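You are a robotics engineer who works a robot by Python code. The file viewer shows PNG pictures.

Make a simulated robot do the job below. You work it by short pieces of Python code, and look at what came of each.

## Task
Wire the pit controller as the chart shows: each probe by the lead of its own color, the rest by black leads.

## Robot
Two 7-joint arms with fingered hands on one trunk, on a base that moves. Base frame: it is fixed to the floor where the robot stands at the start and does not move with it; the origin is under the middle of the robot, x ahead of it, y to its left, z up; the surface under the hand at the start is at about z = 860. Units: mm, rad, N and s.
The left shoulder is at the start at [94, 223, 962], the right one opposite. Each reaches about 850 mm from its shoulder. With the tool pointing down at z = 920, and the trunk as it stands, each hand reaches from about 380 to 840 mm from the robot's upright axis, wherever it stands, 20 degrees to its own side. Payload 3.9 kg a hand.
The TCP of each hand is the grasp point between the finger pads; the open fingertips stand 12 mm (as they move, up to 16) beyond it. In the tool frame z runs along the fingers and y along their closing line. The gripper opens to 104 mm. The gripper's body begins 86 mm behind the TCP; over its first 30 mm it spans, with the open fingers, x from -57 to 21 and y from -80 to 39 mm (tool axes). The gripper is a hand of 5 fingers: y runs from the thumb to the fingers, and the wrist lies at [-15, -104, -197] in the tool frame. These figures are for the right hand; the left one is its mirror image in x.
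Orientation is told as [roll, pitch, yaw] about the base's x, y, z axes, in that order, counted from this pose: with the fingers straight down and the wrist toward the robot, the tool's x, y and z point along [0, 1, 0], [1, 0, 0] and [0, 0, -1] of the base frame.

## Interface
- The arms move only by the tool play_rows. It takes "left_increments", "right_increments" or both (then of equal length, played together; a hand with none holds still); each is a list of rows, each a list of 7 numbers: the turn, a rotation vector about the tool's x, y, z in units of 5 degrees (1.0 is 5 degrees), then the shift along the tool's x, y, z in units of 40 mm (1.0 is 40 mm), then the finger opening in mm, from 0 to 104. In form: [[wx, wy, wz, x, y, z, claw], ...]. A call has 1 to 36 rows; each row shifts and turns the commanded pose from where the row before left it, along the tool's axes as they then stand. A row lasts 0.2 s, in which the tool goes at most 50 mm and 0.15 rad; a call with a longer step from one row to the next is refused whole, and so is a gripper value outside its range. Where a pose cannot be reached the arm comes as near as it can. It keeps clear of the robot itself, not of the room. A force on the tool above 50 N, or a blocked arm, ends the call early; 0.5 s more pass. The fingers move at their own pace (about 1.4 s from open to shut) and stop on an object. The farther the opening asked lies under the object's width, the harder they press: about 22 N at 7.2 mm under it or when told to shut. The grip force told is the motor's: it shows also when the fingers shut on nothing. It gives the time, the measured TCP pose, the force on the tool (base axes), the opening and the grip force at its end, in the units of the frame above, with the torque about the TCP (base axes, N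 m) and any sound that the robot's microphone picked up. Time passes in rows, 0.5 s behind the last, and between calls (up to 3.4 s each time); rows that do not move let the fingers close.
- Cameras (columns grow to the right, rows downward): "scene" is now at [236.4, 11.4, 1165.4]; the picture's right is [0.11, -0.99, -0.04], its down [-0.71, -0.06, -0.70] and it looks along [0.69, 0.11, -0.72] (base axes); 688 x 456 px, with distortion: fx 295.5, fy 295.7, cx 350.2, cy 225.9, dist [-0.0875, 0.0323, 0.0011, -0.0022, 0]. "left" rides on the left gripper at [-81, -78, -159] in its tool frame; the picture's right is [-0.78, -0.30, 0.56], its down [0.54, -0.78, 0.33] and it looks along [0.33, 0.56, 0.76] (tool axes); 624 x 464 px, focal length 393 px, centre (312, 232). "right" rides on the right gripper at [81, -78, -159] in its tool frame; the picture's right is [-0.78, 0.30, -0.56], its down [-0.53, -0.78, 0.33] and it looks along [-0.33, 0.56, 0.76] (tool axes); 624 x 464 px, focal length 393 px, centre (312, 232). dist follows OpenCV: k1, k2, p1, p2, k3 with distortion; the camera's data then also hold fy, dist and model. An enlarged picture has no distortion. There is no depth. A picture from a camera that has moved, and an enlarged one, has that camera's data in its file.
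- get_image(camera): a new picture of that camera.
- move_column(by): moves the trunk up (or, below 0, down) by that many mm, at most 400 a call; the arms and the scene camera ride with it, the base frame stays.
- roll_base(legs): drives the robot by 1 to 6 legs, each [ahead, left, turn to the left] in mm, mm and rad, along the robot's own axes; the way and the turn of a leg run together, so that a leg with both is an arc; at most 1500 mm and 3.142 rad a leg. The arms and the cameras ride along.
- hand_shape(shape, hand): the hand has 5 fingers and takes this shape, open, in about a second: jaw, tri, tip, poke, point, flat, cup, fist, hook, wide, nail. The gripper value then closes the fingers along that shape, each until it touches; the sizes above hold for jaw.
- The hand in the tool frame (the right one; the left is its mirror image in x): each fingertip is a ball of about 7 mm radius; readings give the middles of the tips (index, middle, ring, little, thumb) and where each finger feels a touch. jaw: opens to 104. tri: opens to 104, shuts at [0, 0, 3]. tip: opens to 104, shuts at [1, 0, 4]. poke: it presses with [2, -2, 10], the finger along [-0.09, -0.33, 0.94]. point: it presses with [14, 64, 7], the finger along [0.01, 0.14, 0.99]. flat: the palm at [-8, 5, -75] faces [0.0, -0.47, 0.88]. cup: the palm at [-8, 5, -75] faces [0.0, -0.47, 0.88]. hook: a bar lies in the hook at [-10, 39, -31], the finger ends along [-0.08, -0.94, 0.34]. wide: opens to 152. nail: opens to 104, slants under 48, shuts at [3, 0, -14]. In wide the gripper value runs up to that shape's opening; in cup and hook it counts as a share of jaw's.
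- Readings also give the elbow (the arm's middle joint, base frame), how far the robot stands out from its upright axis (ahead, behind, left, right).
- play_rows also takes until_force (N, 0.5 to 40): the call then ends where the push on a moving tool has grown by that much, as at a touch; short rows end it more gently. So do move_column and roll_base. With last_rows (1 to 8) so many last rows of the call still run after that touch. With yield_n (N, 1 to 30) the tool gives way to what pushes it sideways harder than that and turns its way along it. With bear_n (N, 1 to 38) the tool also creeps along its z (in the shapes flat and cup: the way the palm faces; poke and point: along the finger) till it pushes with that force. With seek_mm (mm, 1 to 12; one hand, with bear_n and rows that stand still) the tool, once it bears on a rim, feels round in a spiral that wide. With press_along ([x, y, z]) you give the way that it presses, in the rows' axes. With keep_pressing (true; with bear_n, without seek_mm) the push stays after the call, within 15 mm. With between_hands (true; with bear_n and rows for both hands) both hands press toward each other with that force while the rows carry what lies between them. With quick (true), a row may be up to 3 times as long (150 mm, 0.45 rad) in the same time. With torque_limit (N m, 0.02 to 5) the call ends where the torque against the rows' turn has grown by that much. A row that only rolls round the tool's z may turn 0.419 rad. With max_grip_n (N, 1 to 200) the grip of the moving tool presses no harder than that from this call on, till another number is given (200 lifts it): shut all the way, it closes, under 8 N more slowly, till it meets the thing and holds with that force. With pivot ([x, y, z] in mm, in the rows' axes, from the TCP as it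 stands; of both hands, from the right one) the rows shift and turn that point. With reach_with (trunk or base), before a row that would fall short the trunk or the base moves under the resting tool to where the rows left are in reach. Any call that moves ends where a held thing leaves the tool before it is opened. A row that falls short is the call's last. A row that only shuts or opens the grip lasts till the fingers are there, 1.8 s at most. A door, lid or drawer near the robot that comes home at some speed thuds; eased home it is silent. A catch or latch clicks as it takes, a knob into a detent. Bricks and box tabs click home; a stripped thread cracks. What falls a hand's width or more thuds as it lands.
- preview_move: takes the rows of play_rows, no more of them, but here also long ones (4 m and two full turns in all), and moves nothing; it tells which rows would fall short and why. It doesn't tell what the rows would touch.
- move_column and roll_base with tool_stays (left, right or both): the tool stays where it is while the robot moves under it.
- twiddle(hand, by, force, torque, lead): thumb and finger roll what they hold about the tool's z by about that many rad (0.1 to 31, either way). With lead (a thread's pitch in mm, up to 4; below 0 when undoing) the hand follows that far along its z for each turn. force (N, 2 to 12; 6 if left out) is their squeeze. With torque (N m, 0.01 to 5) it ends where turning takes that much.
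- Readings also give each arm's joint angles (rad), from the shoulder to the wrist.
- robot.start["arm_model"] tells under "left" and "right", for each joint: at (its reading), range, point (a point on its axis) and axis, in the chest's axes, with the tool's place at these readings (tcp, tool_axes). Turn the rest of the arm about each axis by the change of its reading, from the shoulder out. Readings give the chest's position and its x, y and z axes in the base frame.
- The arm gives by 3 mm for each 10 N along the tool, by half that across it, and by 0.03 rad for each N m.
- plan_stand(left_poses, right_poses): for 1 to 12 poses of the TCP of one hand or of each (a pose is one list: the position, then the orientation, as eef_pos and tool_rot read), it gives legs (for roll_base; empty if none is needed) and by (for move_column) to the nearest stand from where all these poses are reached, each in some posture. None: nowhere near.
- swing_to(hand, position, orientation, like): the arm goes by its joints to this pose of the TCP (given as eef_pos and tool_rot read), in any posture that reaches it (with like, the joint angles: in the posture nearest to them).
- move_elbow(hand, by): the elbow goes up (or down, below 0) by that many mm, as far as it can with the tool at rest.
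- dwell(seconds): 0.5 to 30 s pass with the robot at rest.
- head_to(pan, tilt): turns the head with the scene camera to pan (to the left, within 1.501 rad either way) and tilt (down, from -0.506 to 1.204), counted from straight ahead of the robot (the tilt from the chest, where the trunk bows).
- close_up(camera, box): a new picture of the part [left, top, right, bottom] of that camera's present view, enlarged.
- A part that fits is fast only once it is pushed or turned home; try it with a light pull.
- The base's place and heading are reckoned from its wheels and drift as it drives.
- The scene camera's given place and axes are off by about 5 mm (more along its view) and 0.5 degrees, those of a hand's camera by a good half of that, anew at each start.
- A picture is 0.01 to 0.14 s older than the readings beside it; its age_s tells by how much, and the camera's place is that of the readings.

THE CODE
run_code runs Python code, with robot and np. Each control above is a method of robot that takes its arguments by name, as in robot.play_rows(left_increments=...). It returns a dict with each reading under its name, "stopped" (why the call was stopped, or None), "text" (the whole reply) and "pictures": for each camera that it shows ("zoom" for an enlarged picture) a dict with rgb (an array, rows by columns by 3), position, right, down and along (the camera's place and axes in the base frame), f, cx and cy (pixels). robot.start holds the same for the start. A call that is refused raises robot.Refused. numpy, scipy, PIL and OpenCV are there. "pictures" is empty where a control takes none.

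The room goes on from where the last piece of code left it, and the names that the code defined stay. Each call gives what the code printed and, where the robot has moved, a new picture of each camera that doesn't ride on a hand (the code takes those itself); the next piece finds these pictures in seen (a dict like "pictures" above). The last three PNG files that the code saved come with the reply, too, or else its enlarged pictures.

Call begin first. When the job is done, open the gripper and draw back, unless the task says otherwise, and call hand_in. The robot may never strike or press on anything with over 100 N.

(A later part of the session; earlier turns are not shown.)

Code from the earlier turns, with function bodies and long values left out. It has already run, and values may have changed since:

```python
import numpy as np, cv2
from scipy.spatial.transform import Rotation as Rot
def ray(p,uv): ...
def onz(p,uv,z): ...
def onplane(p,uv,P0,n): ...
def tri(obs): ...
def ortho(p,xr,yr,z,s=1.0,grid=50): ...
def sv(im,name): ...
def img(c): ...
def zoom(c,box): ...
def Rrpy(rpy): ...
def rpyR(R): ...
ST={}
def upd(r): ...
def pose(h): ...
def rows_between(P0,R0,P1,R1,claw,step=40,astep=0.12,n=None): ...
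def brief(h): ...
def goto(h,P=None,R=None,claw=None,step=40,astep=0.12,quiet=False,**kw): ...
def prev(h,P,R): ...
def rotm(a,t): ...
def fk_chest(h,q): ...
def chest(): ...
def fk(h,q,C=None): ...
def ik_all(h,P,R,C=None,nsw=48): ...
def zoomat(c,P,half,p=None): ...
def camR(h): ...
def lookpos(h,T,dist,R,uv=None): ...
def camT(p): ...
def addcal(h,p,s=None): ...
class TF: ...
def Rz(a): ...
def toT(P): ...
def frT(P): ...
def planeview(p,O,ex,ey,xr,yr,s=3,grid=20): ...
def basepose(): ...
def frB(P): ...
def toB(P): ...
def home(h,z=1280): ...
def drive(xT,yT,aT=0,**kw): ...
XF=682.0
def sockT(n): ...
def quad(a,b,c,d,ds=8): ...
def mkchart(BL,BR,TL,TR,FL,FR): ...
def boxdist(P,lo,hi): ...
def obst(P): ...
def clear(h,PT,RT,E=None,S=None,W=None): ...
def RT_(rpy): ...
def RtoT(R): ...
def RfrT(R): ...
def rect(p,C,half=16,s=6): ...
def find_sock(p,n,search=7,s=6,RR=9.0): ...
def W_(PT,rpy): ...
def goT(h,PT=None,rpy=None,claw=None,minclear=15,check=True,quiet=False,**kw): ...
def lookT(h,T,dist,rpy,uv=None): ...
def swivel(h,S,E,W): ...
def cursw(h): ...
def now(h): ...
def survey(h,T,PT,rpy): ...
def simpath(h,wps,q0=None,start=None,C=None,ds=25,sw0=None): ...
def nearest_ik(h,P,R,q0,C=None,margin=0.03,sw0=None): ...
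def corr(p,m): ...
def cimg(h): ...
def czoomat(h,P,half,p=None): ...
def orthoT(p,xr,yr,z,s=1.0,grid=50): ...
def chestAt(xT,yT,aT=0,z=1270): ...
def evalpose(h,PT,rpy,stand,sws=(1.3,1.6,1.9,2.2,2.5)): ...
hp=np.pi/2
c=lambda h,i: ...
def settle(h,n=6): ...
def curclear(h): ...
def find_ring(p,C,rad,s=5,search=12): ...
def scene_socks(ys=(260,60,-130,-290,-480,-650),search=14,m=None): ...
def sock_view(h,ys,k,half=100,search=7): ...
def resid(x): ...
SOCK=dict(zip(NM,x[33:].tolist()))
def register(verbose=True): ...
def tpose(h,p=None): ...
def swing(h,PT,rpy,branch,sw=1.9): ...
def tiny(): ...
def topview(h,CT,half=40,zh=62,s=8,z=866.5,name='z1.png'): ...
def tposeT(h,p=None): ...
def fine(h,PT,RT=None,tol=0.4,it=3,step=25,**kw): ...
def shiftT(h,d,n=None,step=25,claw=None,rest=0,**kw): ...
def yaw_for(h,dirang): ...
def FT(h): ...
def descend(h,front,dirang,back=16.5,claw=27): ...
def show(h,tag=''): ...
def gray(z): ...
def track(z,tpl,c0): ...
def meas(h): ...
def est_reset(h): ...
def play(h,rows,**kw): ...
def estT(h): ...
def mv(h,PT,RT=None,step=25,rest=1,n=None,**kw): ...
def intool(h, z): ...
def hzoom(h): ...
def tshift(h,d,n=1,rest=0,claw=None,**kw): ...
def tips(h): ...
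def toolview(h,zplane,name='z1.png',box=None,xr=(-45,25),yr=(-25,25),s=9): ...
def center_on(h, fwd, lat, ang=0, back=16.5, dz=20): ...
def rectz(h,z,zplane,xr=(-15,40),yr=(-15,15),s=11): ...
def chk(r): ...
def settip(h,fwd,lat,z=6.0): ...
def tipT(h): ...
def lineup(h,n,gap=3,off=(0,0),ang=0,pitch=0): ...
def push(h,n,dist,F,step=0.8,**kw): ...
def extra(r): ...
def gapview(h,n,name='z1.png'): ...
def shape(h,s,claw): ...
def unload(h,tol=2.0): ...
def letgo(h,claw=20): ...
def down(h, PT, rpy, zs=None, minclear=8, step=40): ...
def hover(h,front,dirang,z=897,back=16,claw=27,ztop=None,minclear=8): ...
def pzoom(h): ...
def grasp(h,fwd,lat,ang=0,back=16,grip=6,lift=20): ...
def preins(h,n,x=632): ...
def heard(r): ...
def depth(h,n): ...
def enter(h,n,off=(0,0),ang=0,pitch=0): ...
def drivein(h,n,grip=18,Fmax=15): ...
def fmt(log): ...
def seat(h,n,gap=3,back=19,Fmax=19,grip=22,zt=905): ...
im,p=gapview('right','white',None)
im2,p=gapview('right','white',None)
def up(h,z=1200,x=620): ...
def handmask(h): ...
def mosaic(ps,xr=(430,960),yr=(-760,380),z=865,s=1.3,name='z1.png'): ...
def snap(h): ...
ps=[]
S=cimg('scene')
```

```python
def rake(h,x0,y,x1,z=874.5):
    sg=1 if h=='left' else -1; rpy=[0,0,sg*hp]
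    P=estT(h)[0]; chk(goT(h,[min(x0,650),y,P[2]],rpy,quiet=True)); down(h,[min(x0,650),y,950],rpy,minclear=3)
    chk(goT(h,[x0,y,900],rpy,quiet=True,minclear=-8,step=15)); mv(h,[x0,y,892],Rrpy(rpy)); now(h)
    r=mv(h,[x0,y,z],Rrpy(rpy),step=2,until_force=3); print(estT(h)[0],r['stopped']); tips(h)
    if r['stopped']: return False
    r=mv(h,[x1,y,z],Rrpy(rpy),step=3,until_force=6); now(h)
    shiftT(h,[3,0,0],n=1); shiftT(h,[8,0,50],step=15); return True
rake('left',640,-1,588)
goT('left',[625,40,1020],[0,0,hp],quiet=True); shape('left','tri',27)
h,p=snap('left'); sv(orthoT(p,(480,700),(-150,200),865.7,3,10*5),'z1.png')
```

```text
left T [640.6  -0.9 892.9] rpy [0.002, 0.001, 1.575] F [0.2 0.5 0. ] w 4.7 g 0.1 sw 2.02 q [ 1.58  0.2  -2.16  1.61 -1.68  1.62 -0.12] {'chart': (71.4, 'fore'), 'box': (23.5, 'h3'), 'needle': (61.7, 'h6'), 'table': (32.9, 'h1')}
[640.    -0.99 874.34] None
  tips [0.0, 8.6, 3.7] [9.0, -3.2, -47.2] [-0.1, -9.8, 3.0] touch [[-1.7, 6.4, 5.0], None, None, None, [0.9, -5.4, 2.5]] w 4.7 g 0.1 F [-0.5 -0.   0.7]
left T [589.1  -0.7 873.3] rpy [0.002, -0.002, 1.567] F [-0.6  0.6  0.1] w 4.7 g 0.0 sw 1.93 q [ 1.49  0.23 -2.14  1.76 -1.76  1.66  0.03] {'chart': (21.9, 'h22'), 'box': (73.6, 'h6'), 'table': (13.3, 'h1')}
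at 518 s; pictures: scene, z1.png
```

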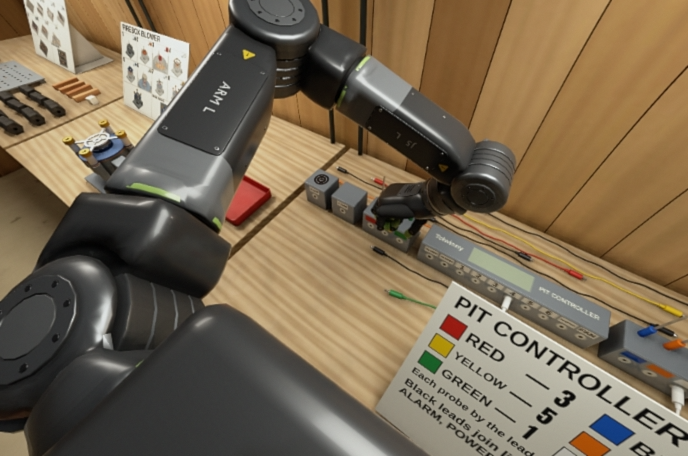

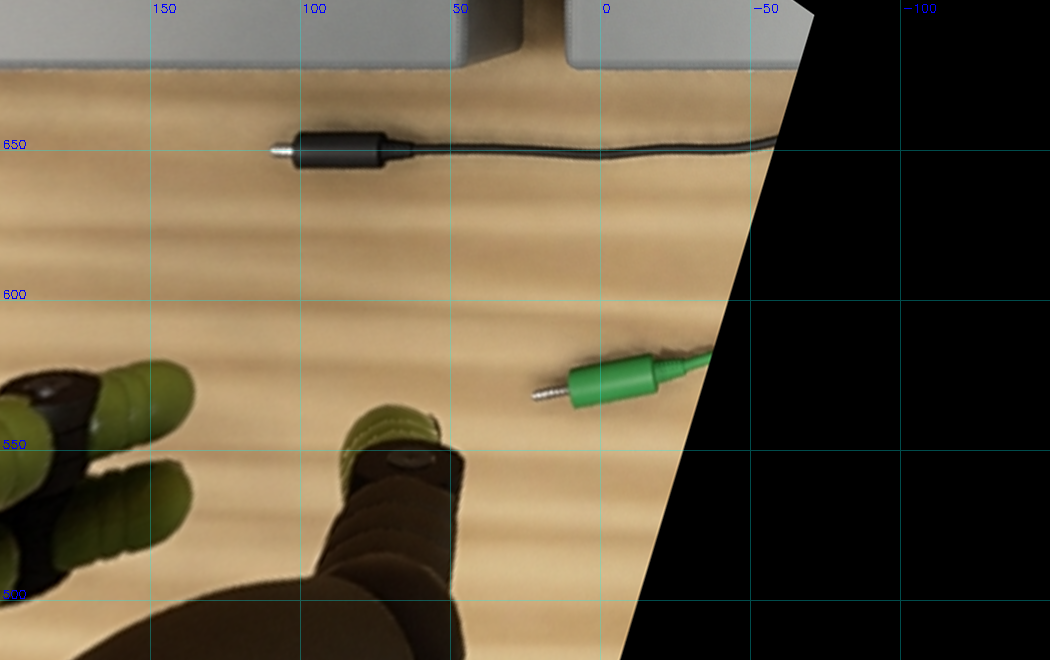

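```python
goT('left',[600,30,1030],[0,0,2.4],quiet=True)
hover('left',[570.5,10],1.755);
```

```text
left T [573.2  -6.6 897.3] rpy [0.0, 0.003, -2.958] F [-0.1 -0.5 -0.5] w 26.4 g 0.0 sw 2.01 q [ 1.58  0.44 -2.14  1.56 -0.91  1.27  1.01] {'chart': (39.7, 'h11'), 'box': (63.6, 'h14'), 'needle': (55.0, 'h22'), 'table': (37.2, 'h0')}
at 525 s; pictures: scene, z1.png
```

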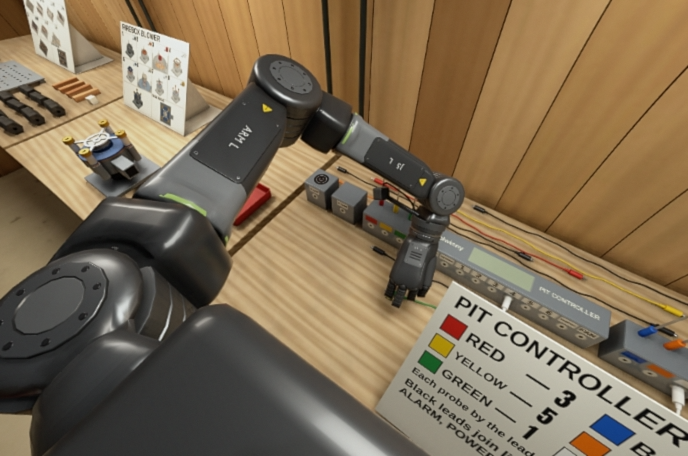

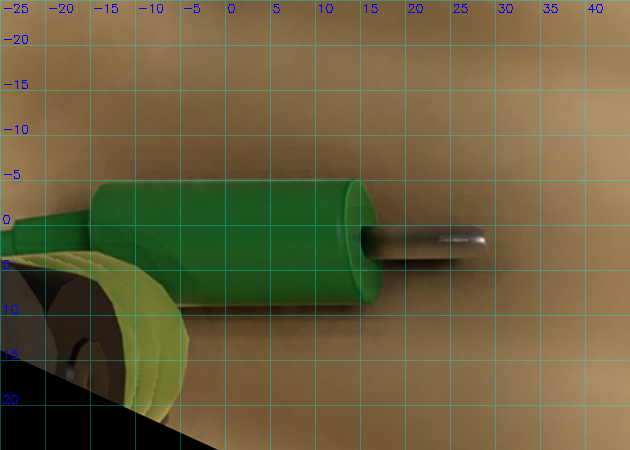

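```python
grasp('left',15.3,1.9-2,-0.01)
chk(goT('left',[560,150,895],[0,0,np.pi+0.1],step=15,quiet=True)); tips('left')
chk(goT('left',[545,300,900],step=15,quiet=True)); tips('left')
goT('right',[630,-270,1190],[0,0,-0.4],quiet=True)
ps=[snap('right')]
chk(goT('left',[520,350,1020],step=15)); tips('left')
ps.append(snap('right'))
sv(np.vstack([orthoT(p,(480,720),(-450,50),865.7,1.6) for h,p in ps]),'z1.png')
```

```text
touch z 871.7
  tips [-9.0, 22.0, 3.8] [8.8, 19.8, 3.9] [0.2, -20.9, 2.5] touch [[-12.1, 20.4, 11.3], None, None, None, [-3.6, -24.1, 12.1]] w 28.4 g 0.0 F [-0.8  1.4  3.2]
  tips [-9.0, 10.1, 4.2] [9.3, 9.2, 3.5] [-0.4, -15.1, 4.3] touch [[-9.4, 4.2, 5.1], [7.7, 2.7, 5.5], None, None, [-1.9, -15.2, 9.7]] w 5.3 g 3.6 F [ 0.9 -0.1  4.7]
  tips [-9.1, 8.3, 4.4] [9.3, 9.2, 3.5] [0.0, -13.0, 2.5] touch [[-9.2, 4.1, 5.4], [9.5, 4.6, 4.3], None, None, [-0.2, -8.0, 4.6]] w 6.7 g 5.8 F [ 0.2 -0.   0.2]
  tips [-9.1, 8.3, 4.4] [9.3, 9.2, 3.5] [0.0, -13.0, 2.5] touch [[-9.2, 3.1, 4.6], [8.3, 3.5, 5.4], None, None, [0.3, -8.6, 4.6]] w 6.5 g 6.4 F [ 0.3 -0.4 -0.1]
  tips [-9.1, 8.3, 4.4] [9.3, 7.8, 3.6] [0.6, -13.8, 4.4] touch [[-9.8, 3.6, 5.1], [9.0, 2.9, 5.4], None, None, [0.6, -9.4, 6.6]] w 5.7 g 5.5 F [ 0.5  1.  -0.2]
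left T [ 519.8  349.2 1021.4] rpy [0.001, 0.005, -3.042] F [-0.9 -0.1 -0.1] w 5.6 g 6.3 sw 1.78 q [ 1.86  1.33 -2.09  1.64 -1.28  1.93  0.4 ] {}
  tips [-9.1, 8.3, 4.4] [9.3, 7.8, 3.6] [0.6, -13.8, 4.4] touch [[-9.3, 3.4, 5.0], [8.2, 2.6, 5.5], None, None, [-0.6, -10.0, 6.2]] w 5.6 g 6.3 F [-0.9 -0.1 -0.1]
at 542 s; pictures: scene, z1.png
```

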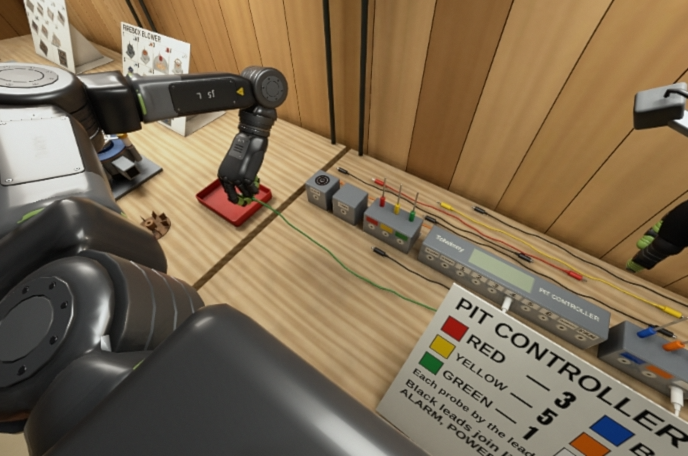

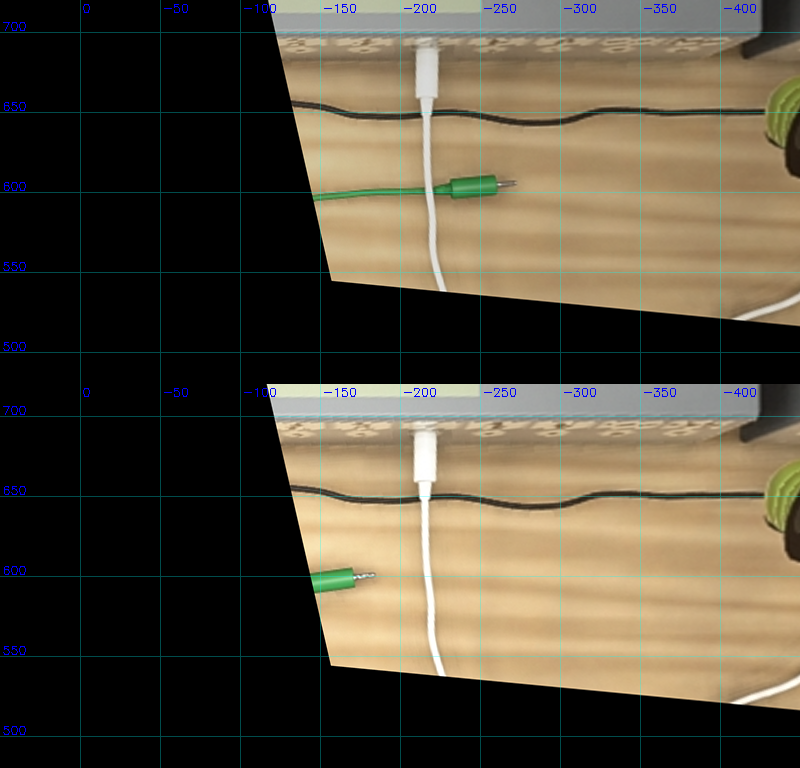

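```python
chk(goT('left',[470,350,1090],[0,0,np.pi+0.25],step=20,quiet=True)); tips('left')
chk(goT('left',[400,335,900],[0,0,np.pi+0.4],step=20,quiet=True)); tips('left')
def putdown(h,claw=27):
    z=estT(h)[0][2]; shiftT(h,[0,0,880-z],step=10); r=shiftT(h,[0,0,-10],n=8,until_force=2.5); print('put at',estT(h)[0])
    tshift(h,[0,0,0],n=2,claw=claw,max_grip_n=200); shiftT(h,[0,0,60],step=15)
putdown('left')
goT('left',[450,300,1100],[0,0,2.4],quiet=True)
drive(230,-50,until_force=15); register()
goT('right',[630,-170,1190],[0,0,-0.4],quiet=True)
ps=[snap('right'),snap('left'),('scene',cimg('scene'))]
mosaic(ps,xr=(300,760),yr=(-400,420),s=1.4);
```

```text
>> ['left hand out of reach, approached as far as the arm can: row 4 (row 4: joint 3, 6 at its end (1 is at the shoulder); short by 6.0 mm and 0.0 rad)']
  tips [-9.1, 8.3, 4.4] [9.3, 7.8, 3.6] [0.6, -13.8, 4.4] touch [[-8.7, 3.6, 5.3], [8.0, 2.9, 4.5], None, None, [0.1, -8.8, 6.0]] w 5.3 g 5.7 F [-0.2  0.2  0.5]
  tips [-9.1, 8.3, 4.4] [8.7, 8.4, 2.9] [0.6, -13.8, 4.4] touch [[-9.5, 3.4, 4.7], [8.1, 2.8, 4.8], None, None, [0.2, -9.3, 7.1]] w 4.3 g 6.1 F [-0.4 -0.1 -0.5]
put at [400.43 335.98 872.94]
base T [230.62 -49.47   0.  ] 0.002 stop None []
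reg n=21 shift [-0.07 -1.41 -0.99] rms 0.11 base [231. -48.   0.]
at 566 s; pictures: scene, z1.png
```

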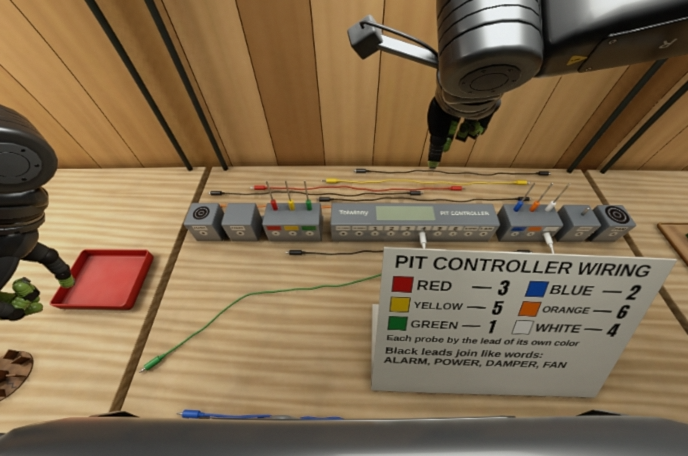

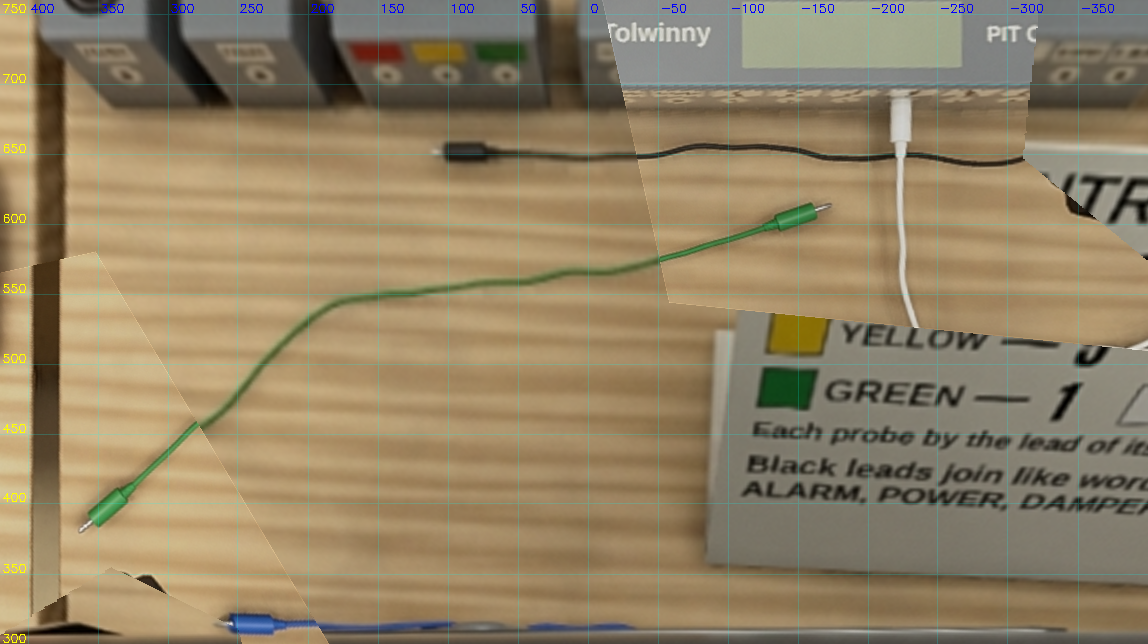

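```python
goT('right',[630,-170,1190],[0,0,-1.6],quiet=True)
goT('right',[610,-150,1120],[0,0,-2.5],quiet=True)
hover('right',[610.5,-161],-1.23,ztop=1080);
```

```text
right T [ 605.  -145.6  896.2] rpy [0.002, -0.002, -2.795] F [ 0.3  0.4 -0.8] w 25.7 g 0.0 sw 1.95 q [ 1.5   0.21 -2.06  1.32 -1.08  1.56  0.65] {'chart': (36.4, 'h11'), 'box': (33.5, 'h14'), 'table': (36.2, 'h0')}
at 576 s; pictures: scene, z1.png
```

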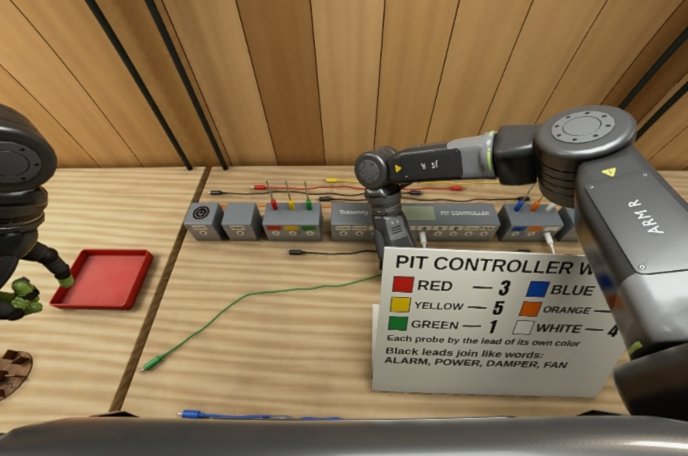

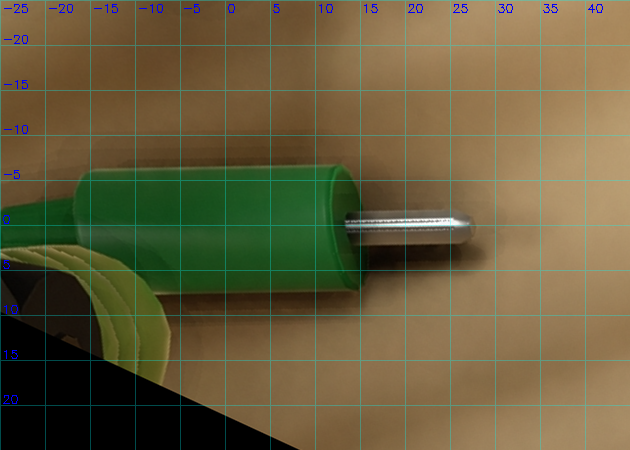

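```python
grasp('right',13.5,0.3-2,-0.015)
chk(shiftT('right',[10,0,30],step=15))
preins('right','c1')
```

```text
touch z 872.6
  tips [8.2, 21.0, 2.7] [-8.8, 20.8, 3.8] [0.4, -21.3, 3.1] touch [None, [-12.7, 19.5, 12.1], None, None, [4.4, -24.8, 12.0]] w 27.7 g 0.1 F [-0.7 -0.5  3.6]
  tips [8.9, 9.0, 5.1] [-8.8, 10.0, 4.8] [-0.7, -15.0, 4.4] touch [[9.1, 4.4, 5.4], [-9.4, 2.3, 4.9], None, None, [1.5, -12.2, 7.0]] w 2.7 g 6.2 F [-0.6 -0.3  3.8]
  tips [8.6, 9.5, 4.6] [-8.4, 9.5, 5.5] [0.2, -14.0, 3.3] touch [[8.8, 4.2, 3.9], [-8.3, 4.6, 5.8], None, None, [-0.6, -8.4, 4.0]] w 4.1 g 6.1 F [ 0.4  0.  -0.5]
right T [ 633.7 -103.5  906.8] rpy [0.004, 0.007, -1.572] F [ 0.3  0.8 -0.5] w 2.7 g 6.0 sw 2.06 q [ 1.6  -0.02 -2.16  1.48 -1.54  1.62 -0.09] {'chart': (55.5, 'fore'), 'box': (30.5, 'h3'), 'needle': (59.1, 'h23'), 'table': (46.6, 'h0')}
  tips [8.6, 9.5, 4.6] [-9.3, 8.0, 4.3] [1.8, -14.2, 3.7] touch [[8.4, 3.4, 5.1], [-9.5, 2.9, 5.0], None, None, [-0.4, -8.6, 5.1]] w 2.7 g 6.0 F [ 0.3  0.8 -0.5]
at 588 s; pictures: scene, z1.png
```

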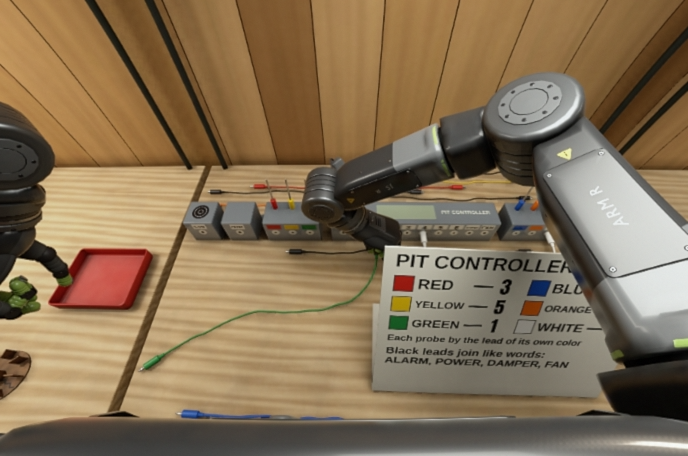

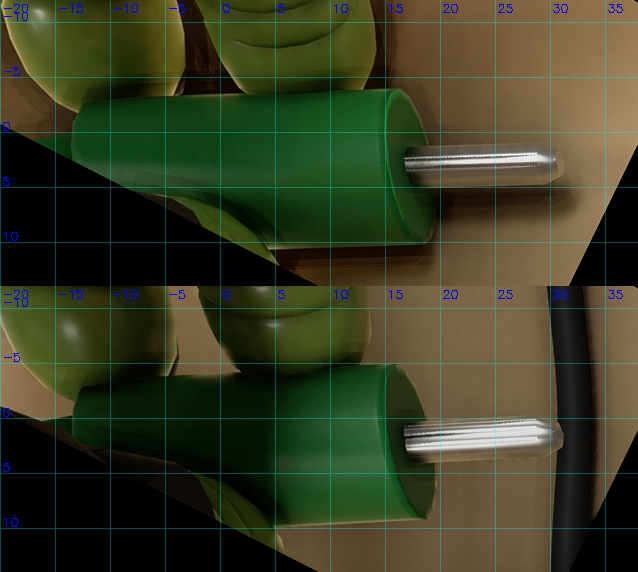

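```python
def enter(h,n,off=(0,0),ang=0,pitch=0,need=3.0):
    lineup(h,n,gap=2.5,off=off,ang=ang,pitch=pitch); log=[]
    for i in range(9):
        r=shiftT(h,[1.2,0,0],n=2,rest=2); F=FT(h); d=depth(h,n); log.append((d,F[0]))
        if F[0]<-4.2 or (d>need+1 and i>3): break
    print('enter',n,off,fmt(log),F.round(1))
    return d>need-0.5 and i>=5
def drivein(h,n,grip=16,Fmax=12):
    tshift(h,[0,0,0],n=2,claw=0,max_grip_n=grip); log=[]; sn=0
    for i in range(16):
        r=shiftT(h,[1.6,0,0],n=2,rest=1); F=FT(h); P=toT(meas(h)[0]); log.append((XF-P[0],F[0]))
        if heard(r): sn=1
        if sn or r['stopped'] or F[0]<-Fmax or XF-P[0]<18.5: break
    print('drive',fmt(log),F.round(1),'snap',sn); return XF-P[0]
def seat(h,n,gap=3,back=19,Fmax=20,grip=22,zt=904.3):
    sg=1 if h=='left' else -1; R=Rrpy([0,0,sg*hp]); y=SOCK[n]+sg*0.7; x=XF-gap-back
    goT(h,[625,y,965],R,quiet=True,minclear=3); shape(h,'tip',20)
    goT(h,[x,y,930],R,quiet=True,minclear=-3); mv(h,[x,y,920],R)
    r=mv(h,[x,y,zt],R,step=3,until_force=4)
    if r['stopped']: print('seat: stopped on the way down',estT(h)[0]); tips(h); return -1
    tshift(h,[0,0,0],n=2,claw=0,max_grip_n=grip); tips(h)
    log=[]; sn=0
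    for i in range(22):
        r=shiftT(h,[1.4,0,0],n=2,rest=1); F=FT(h); P=toT(meas(h)[0]); log.append((XF-P[0],F[0]))
        if sn: sn+=1
        if heard(r): sn=max(sn,1)
        if sn>2 or r['stopped'] or F[0]<-Fmax or XF-P[0]<11: break
    print('seat',n,'snap',sn,fmt(log),F.round(1)); return sn
DONE={}
def plug_in(h,n,fwd,lat,z=6,ang=0,off=(0,0),pin=14):
    settip(h,fwd,lat,z)
    if not enter(h,n,off=off,ang=ang,need=3.0):
        sv(rectz(h,pzoom(h),6,xr=(-20,38),yr=(-12,14)),'z1.png'); return False
    return finish(h,n,fwd,pin)
def finish(h,n,fwd,pin=14):
    d=drivein(h,n); gap=d-(fwd-pin)+1
    if gap>pin-3: print('too shallow',gap); return False
    letgo(h); im,p=gapview(h,n,None)
    s=seat(h,n,gap=gap)
    if s>=0: letgo(h)
    else: shiftT(h,[0,0,30],step=10)
    im2,p=gapview(h,n,None); sv(cv2.resize(np.hstack([im,im2]),None,fx=0.7,fy=0.7,interpolation=cv2.INTER_AREA),'z1.png'); DONE[n]=s
    return s
plug_in('right','c1',31.2,1.95,5.5,ang=-0.03)
```

```text
enter c1 (0, 0) -1.1:0 -0.6:-0 -0.4:-1 0.0:-1 2.3:-2 3.5:-3 3.9:-3 6.2:-2 [-2.1  0.8 -0.2]
  >> ['heard: snap']
drive 26.0:-5 25.0:-7 24.4:-9 22.4:-11 22.3:-11 18.4:-10 [-10.2   0.3   2.7] snap 1
  tips [0.8, 8.9, 4.4] [-8.9, -2.8, -54.2] [0.2, -11.6, 1.9] touch [[0.8, 4.9, 3.8], None, None, None, [0.3, -7.8, 2.9]] w 6.6 g 21.7 F [-1.2  1.2  1.2]
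seat c1 snap 0 20.6:-4 20.6:-4 19.8:-6 18.8:-9 18.0:-10 17.3:-13 17.6:-14 17.9:-15 17.6:-17 15.2:-16 15.4:-17 13.9:-19 12.5:-20 11.8:-20 [-20.4  -1.7   1.2]
at 639 s; pictures: scene, z1.png
```

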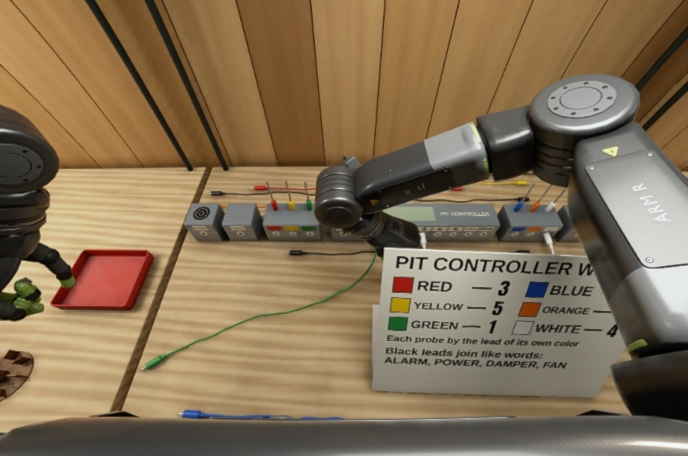

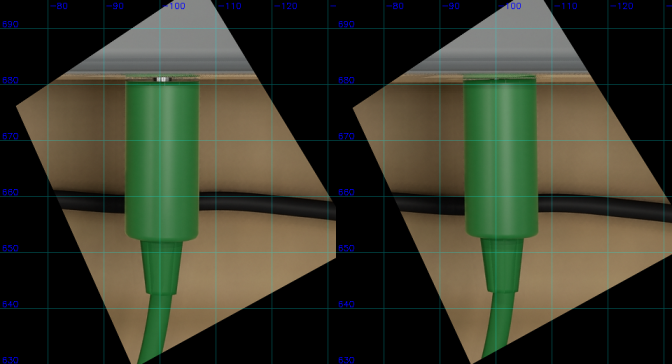

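```python
def drivein(h,n,grip=16,Fmax=12.5):
    tshift(h,[0,0,0],n=2,claw=0,max_grip_n=grip); log=[]; sn=0
    for i in range(16):
        r=shiftT(h,[1.6,0,0],n=2,rest=1); F=FT(h); P=toT(meas(h)[0]); log.append((XF-P[0],F[0]))
        if sn: sn+=1
        if heard(r): sn=max(sn,1)
        if sn>2 or r['stopped'] or F[0]<-Fmax-3*(sn>0) or (XF-P[0]<17.5 and not sn): break
    print('drive',fmt(log),F.round(1),'snap',sn); return XF-P[0],sn
def finish(h,n,fwd,pin=14):
    d,sn=drivein(h,n); gap=d-(fwd-pin)+1
    if gap>pin-3 and not sn: print('too shallow',gap); return False
    letgo(h); im,p=gapview(h,n,None)
    s=seat(h,n,gap=0.5 if sn else gap,Fmax=13 if sn else 20)
    if s>=0: letgo(h)
    else: shiftT(h,[0,0,30],step=10)
    im2,p=gapview(h,n,None); sv(cv2.resize(np.hstack([im,im2]),None,fx=0.7,fy=0.7,interpolation=cv2.INTER_AREA),'z1.png'); DONE[n]=max(s,sn)
    return DONE[n]
def park(h):
    sg=1 if h=='left' else -1; yb=toT(basepose()[0])[1]
    up(h); chk(goT(h,[610,yb+sg*300,1230],[0,0,sg*1.0],quiet=True))
park('right'); shape('right','tri',27)
goT('left',[620,150,1100],[0,0,hp],quiet=True); shape('left','tip',4)
drive(230,-130,until_force=15); register()
rake('left',668,86,594)
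goT('left',[625,130,1020],[0,0,hp],quiet=True); shape('left','tri',27)
h,p=snap('left'); sv(orthoT(p,(480,700),(-50,300),865.7,3,50),'z1.png')
```

```text
>> ['left hand out of reach, approached as far as the arm can: row 8 (row 8: joint 1, 2 at its end (1 is at the shoulder); short by 20.0 mm and 0.052 rad)']
base T [ 227.14 -132.68    0.  ] 0.004 stop None []
reg n=20 shift [-0.44  0.57  0.15] rms 0.09 base [ 227. -133.    0.]
  >> ['left hand out of reach, approached as far as the arm can: row 1 (row 1: joint 1, 2 at its end (1 is at the shoulder); short by 10.0 mm and 0.017 rad)']
  >> ['left hand out of reach, approached as far as the arm can: row 1 (row 1: joint 1, 2 at its end (1 is at the shoulder); short by 25.0 mm and 0.017 rad)']
  >> ['left hand out of reach, approached as far as the arm can: row 1 (row 1: joint 1, 2 at its end (1 is at the shoulder); short by 30.0 mm and 0.017 rad)']
  >> ['left hand out of reach, approached as far as the arm can: row 1 (row 1: joint 1, 2 at its end (1 is at the shoulder); short by 32.0 mm and 0.0 rad)']
  >> ['left hand out of reach, approached as far as the arm can: row 1 (row 1: joint 1, 2 at its end (1 is at the shoulder); short by 8.0 mm and 0.0 rad)']
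  >> ['left hand out of reach, approached as far as the arm can: row 1 (row 1: joint 1, 2 at its end (1 is at the shoulder); short by 20.0 mm and 0.0 rad)']
left T [ 624.7   93.4 1076.4] rpy [-0.004, 0.017, 1.603] F [-0.9  0.5  0.6] w 5.2 g 0.0 sw 1.99 q [-1.17  2.56  1.08  1.96 -1.52  1.82 -0.27] {}
Traceback (most recent call last):
  File "code62", line 6, in rake
    r=mv(h,[x0,y,z],Rrpy(rpy),step=2,until_force=3); print(estT(h)[0],r['stopped']); tips(h)
  File "code42", line 24, in mv
    r=play(h,rows_between(P,R,np.asarray(PT,float),Rt,OPEN[h],step,n=n)+[[0,0,0,0,0,0,OPEN[h]]]*rest,**kw)
  File "code42", line 8, in play
    r=_play(h,rows,**kw); Pm,Rm=meas(h)
  File "code7", line 26, in play
    r=upd(robot.play_rows(**{h+'_increments':[[float(x) for x in row] for row in rows]},**kw))
          ~~~~~~~~~~~~~~~^^^^^^^^^^^^^^^^^^^^^^^^^^^^^^^^^^^^^^^^^^^^^^^^^^^^^^^^^^^^^^^^^^^^
Refused: the rows must be a list of 1 to 36 entries
at 664 s; pictures: scene, 1172_zoom.png, 1173_zoom.png, 1174_zoom.png
```

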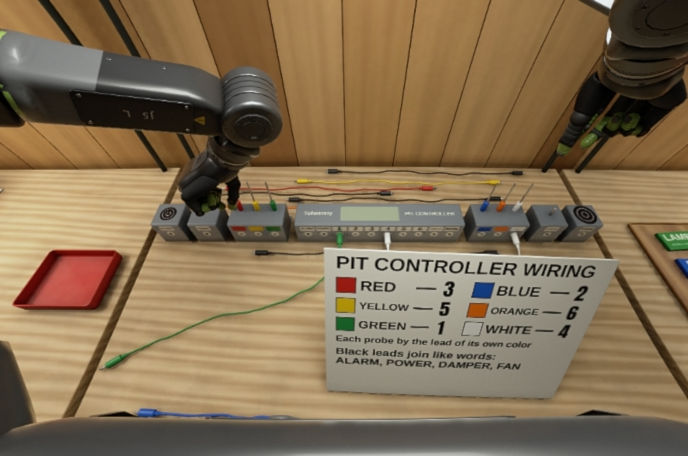

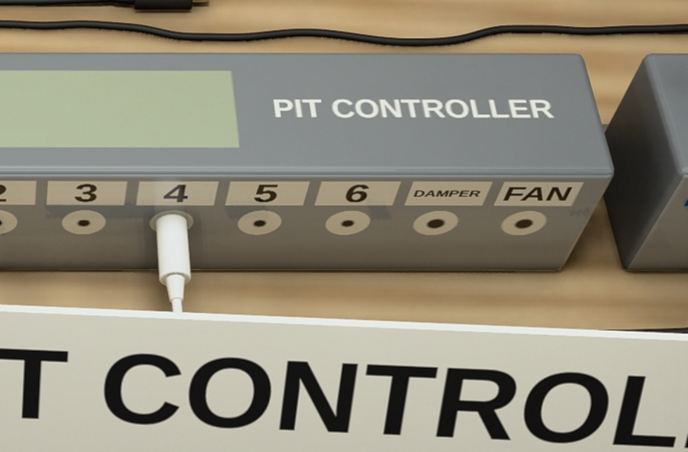

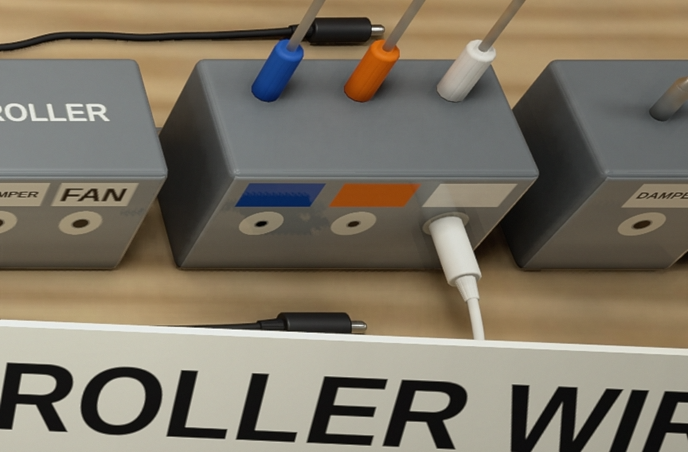

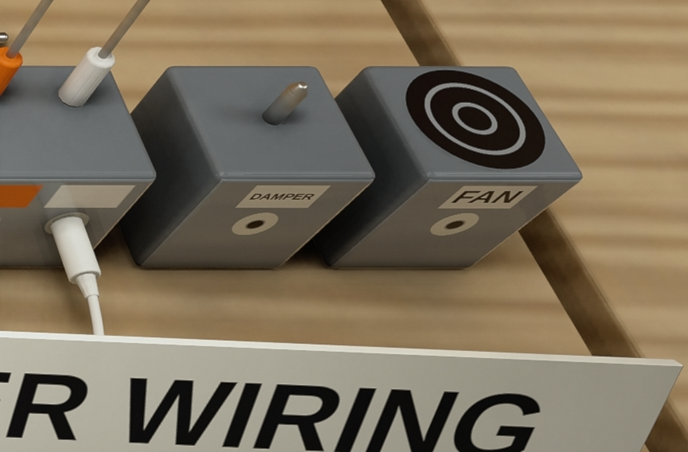

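```python
_goT=goT
def goT(h,PT=None,rpy=None,allow=6,**kw):
    r=_goT(h,PT,rpy,**kw)
    if not r['stopped'] and PT is not None and np.linalg.norm(toT(pose(h)[0])-PT)>allow: now(h); raise RuntimeError('fell short')
    q=ST[h+'_joint angles']
    if q[0]<0.6 and q[1]>1.3: print('WARNING shoulder branch',h,q)
    return r
drive(-100,-130)
P,R=W_([330,150,1200],[0,0,hp]); so=[o for o in ik_all('left',P,R,nsw=72) if o['m']>0.05 and o['q'][5]>0 and o['q'][0]>1]
o=min(so,key=lambda o:abs(swivel('left',o['S'],o['E'],o['W'])-2.0)); print(o['q'])
r=upd(robot.swing_to(hand='left',position=P.tolist(),orientation=rpyR(R).tolist(),like=o['q'].tolist())); print(extra(r)); now('left')
tiny()
```

```text
base T [ -89.99 -130.32    0.  ] -0.001 stop None []
[ 2.23  0.68 -2.06  1.81 -1.47  1.95 -0.65]
[]
left T [ 329.4  151.7 1200.1] rpy [-0.0, 0.003, 1.573] F [ 0.6 -1.  -0.2] w 5.2 g 0.0 sw 1.93 q [ 2.18  0.7  -2.    1.82 -1.49  2.   -0.63] {}
at 674 s; pictures: scene, t.png
```

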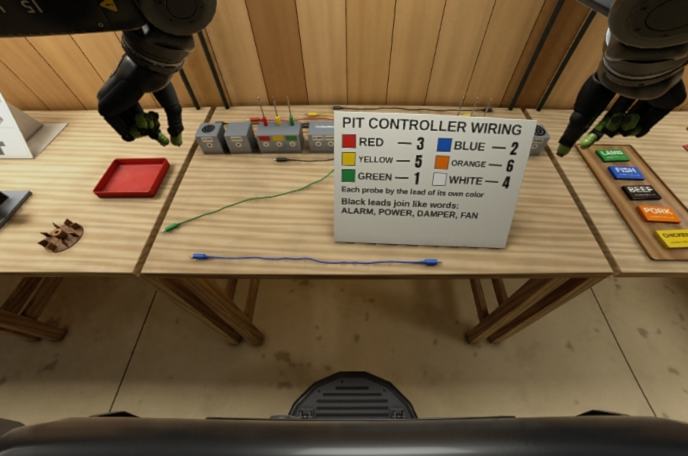

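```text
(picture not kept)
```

```python
_simpath=simpath
def simpath(h,wps,q0=None,start=None,C=None,ds=25,sw0=None):
    P0,R0=start or pose(h); q=np.array(q0 if q0 is not None else ST[h+'_joint angles']); worst={}; jump=0; q2=0; q2s=q[1]
    sw=cursw(h) if sw0 is None else sw0; dsw=0
    for P1,R1 in wps:
        rv=Rot.from_matrix(R0.T@R1).as_rotvec(); n=int(max(1,np.linalg.norm(P1-P0)/ds,np.linalg.norm(rv)/0.1))+1
        for t in np.linspace(0,1,n+1)[1:]:
            P=P0+(P1-P0)*t; R=R0@Rot.from_rotvec(rv*t).as_matrix(); o=nearest_ik(h,P,R,q,C,sw0=sw)
            if o is None: return dict(ok=False,why='unreach at %s'%toT(P).round(0),worst={})
            jump=max(jump,np.abs(o['q']-q)[3:].max()); q=o['q']; dsw=max(dsw,abs(o['sw']-sw)); q2=max(q2,q[1])
            for k,v in clear(h,toT(P),RtoT(R),toT(o['E']),toT(o['S'])).items():
                if k not in worst or v[0]<worst[k][0]: worst[k]=v
        P0,R0=P1,R1
    return dict(ok=bool(jump<1.2 and (q2<1.42 or q2<q2s+0.05)),jump=round(float(jump),2),q2=round(float(q2),2),q=q.round(2),sw=round(float(o['sw']),2),dsw=round(float(dsw),2),worst={k:v for k,v in worst.items() if v[0]<80})
goT('left',[290,100,1200],quiet=True)
drive(230,-130,until_force=15); register()
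rake('left',668,86,594)
goT('left',[625,130,1020],[0,0,hp],quiet=True); shape('left','tri',27)
h,p=snap('left'); sv(orthoT(p,(480,700),(-50,300),865.7,3,50),'z1.png')
```

```text
base T [ 222.15 -127.58    0.  ] -0.002 stop None []
reg n=20 shift [ 1.1  -2.33 -3.98] rms 0.09 base [ 221. -127.    0.]
left T [670.2  85.8 893. ] rpy [0.0, -0.003, 1.568] F [-0.9 -0.9 -0.5] w 5.2 g 0.2 sw 2.09 q [ 1.6   0.37 -2.22  1.57 -1.78  1.54 -0.31] {'box': (-6.3, 'h3'), 'needle': (30.0, 'h18'), 'table': (33.1, 'h0')}
[667.53  87.13 882.26] stopped in row 7 (left hand): the force on the tool changed by as much as was asked; the commanded pose now lies on the row's line, as far along as the tool got
  tips [-1.7, 9.5, 5.0] [9.1, -4.2, -46.8] [0.0, -10.1, 4.0] touch [[-14.1, 25.5, -52.5], None, None, None, None] w 2.0 g 0.2 F [-2.   0.6  0.7]
Traceback (most recent call last):
  File "code71", line 19, in <module>
    goT('left',[625,130,1020],[0,0,hp],quiet=True); shape('left','tri',27)
    ~~~^^^^^^^^^^^^^^^^^^^^^^^^^^^^^^^^^^^^^^^^^^^
  File "code70", line 4, in goT
    r=_goT(h,PT,rpy,**kw)
  File "code22", line 24, in goT
    if not s['ok'] or any(v[0]<minclear for v in s['worst'].values()): raise RuntimeError('path: %s'%s)
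                                                                       ^^^^^^^^^^^^^^^^^^^^^^^^^^^^^^^^
RuntimeError: path: {'ok': True, 'jump': 0.07, 'q2': 0.6, 'q': array([ 1.93,  0.6 , -2.22,  1.93, -1.65,  1.67, -0.33]), 'sw': 2.07, 'dsw': 0.03, 'worst': {'box': (1.8, 'h3'), 'needle': (35.9, 'h23'), 'table': (42.2, 'h0')}}
at 692 s; pictures: scene, 1201_zoom.png, 1202_zoom.png, 1203_zoom.png
```

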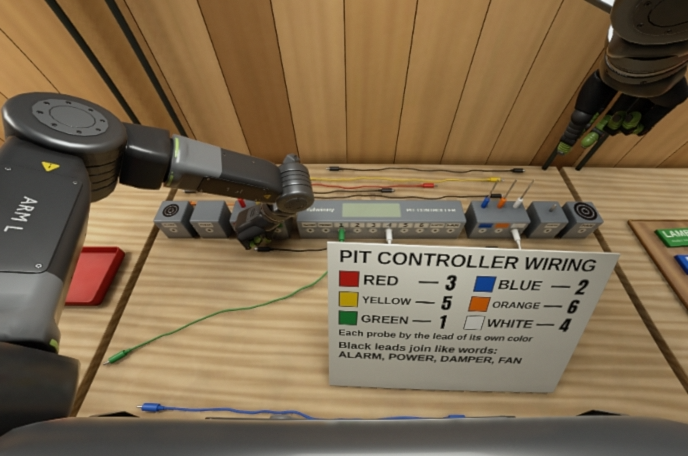

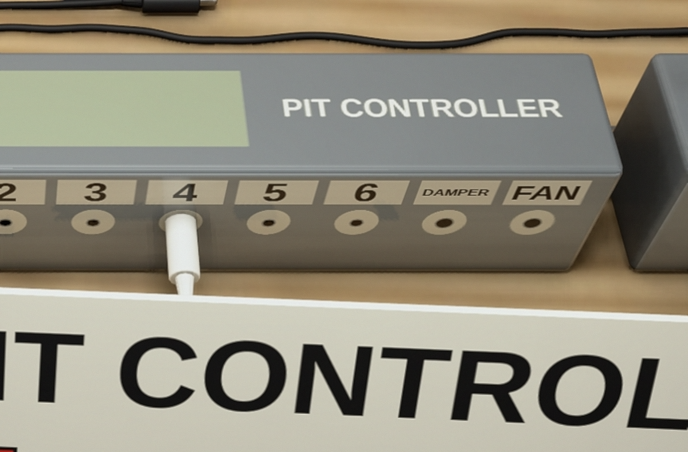

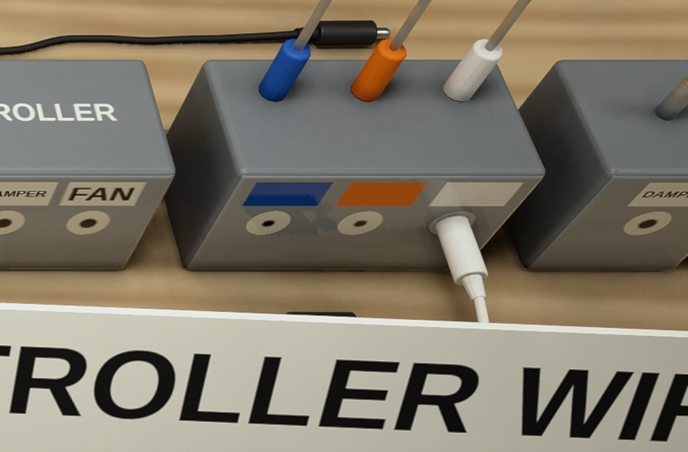

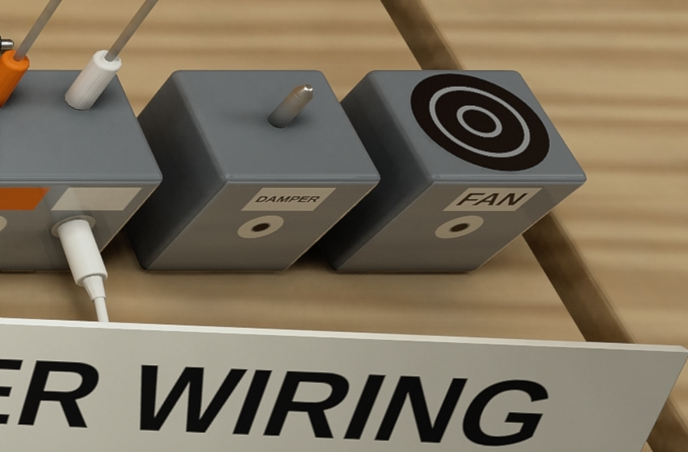

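```python
shiftT('left',[-3,0,10],n=2)
Rk=rotm([0,1,0],-0.18)@Rrpy([0,0,hp])
mv('left',[667,86,892],Rk,n=3)
r=mv('left',[667,86,874.8],Rk,step=2,until_force=3); print(estT('left')[0],r['stopped']); tips('left')
if not r['stopped']:
    r=mv('left',[592,86,874.8],Rk,step=3,until_force=6); now('left')
    shiftT('left',[3,0,0],n=1); shiftT('left',[8,0,50],step=15)
    goT('left',[625,130,1020],[0,0,hp],quiet=True); shape('left','tri',27)
    h,p=snap('left'); sv(orthoT(p,(480,700),(-50,300),865.7,3,50),'z1.png')
```

```text
[667.    86.18 874.88] None
  tips [0.2, 8.6, 3.9] [9.1, -4.2, -46.8] [0.0, -10.1, 4.0] touch [[-14.1, 25.5, -52.5], None, None, None, None] w 6.3 g 0.0 F [ 0.3 -0.   0.4]
left T [594.   86.  874.1] rpy [-0.176, 0.005, 1.57] F [-0.2 -0.5  0. ] w 6.3 g 0.2 sw 2.01 q [ 1.52  0.46 -2.25  1.93 -2.03  1.59  0.13] {'chart': (38.7, 'h22'), 'box': (72.5, 'h1'), 'needle': (68.4, 'h23'), 'table': (12.3, 'h0')}
at 710 s; pictures: scene, z1.png
```

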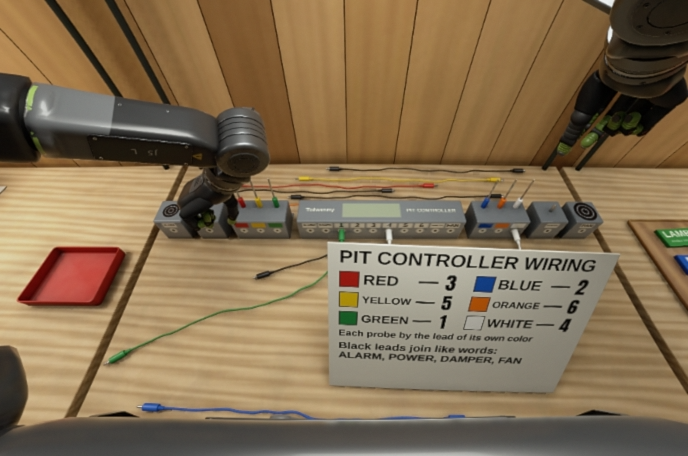

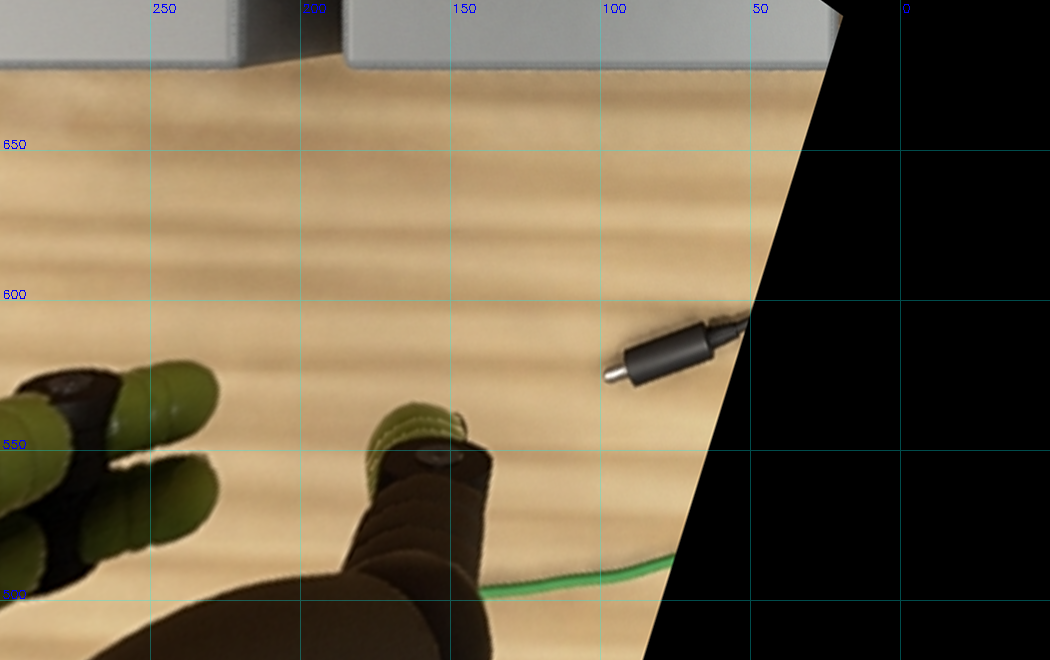

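```python
goT('left',[600,90,1040],[0,0,2.5],quiet=True)
hover('left',[577,90],1.91);
```

```text
left T [582.7  74.5 897.3] rpy [-0.001, 0.0, -2.8] F [-1.  -1.1  0.8] w 28.5 g 0.0 sw 2.00 q [ 1.55  0.64 -2.12  1.51 -0.93  1.33  0.96] {'box': (55.5, 'h14'), 'needle': (34.1, 'h22'), 'table': (37.3, 'h0')}
at 718 s; pictures: scene, z1.png
```

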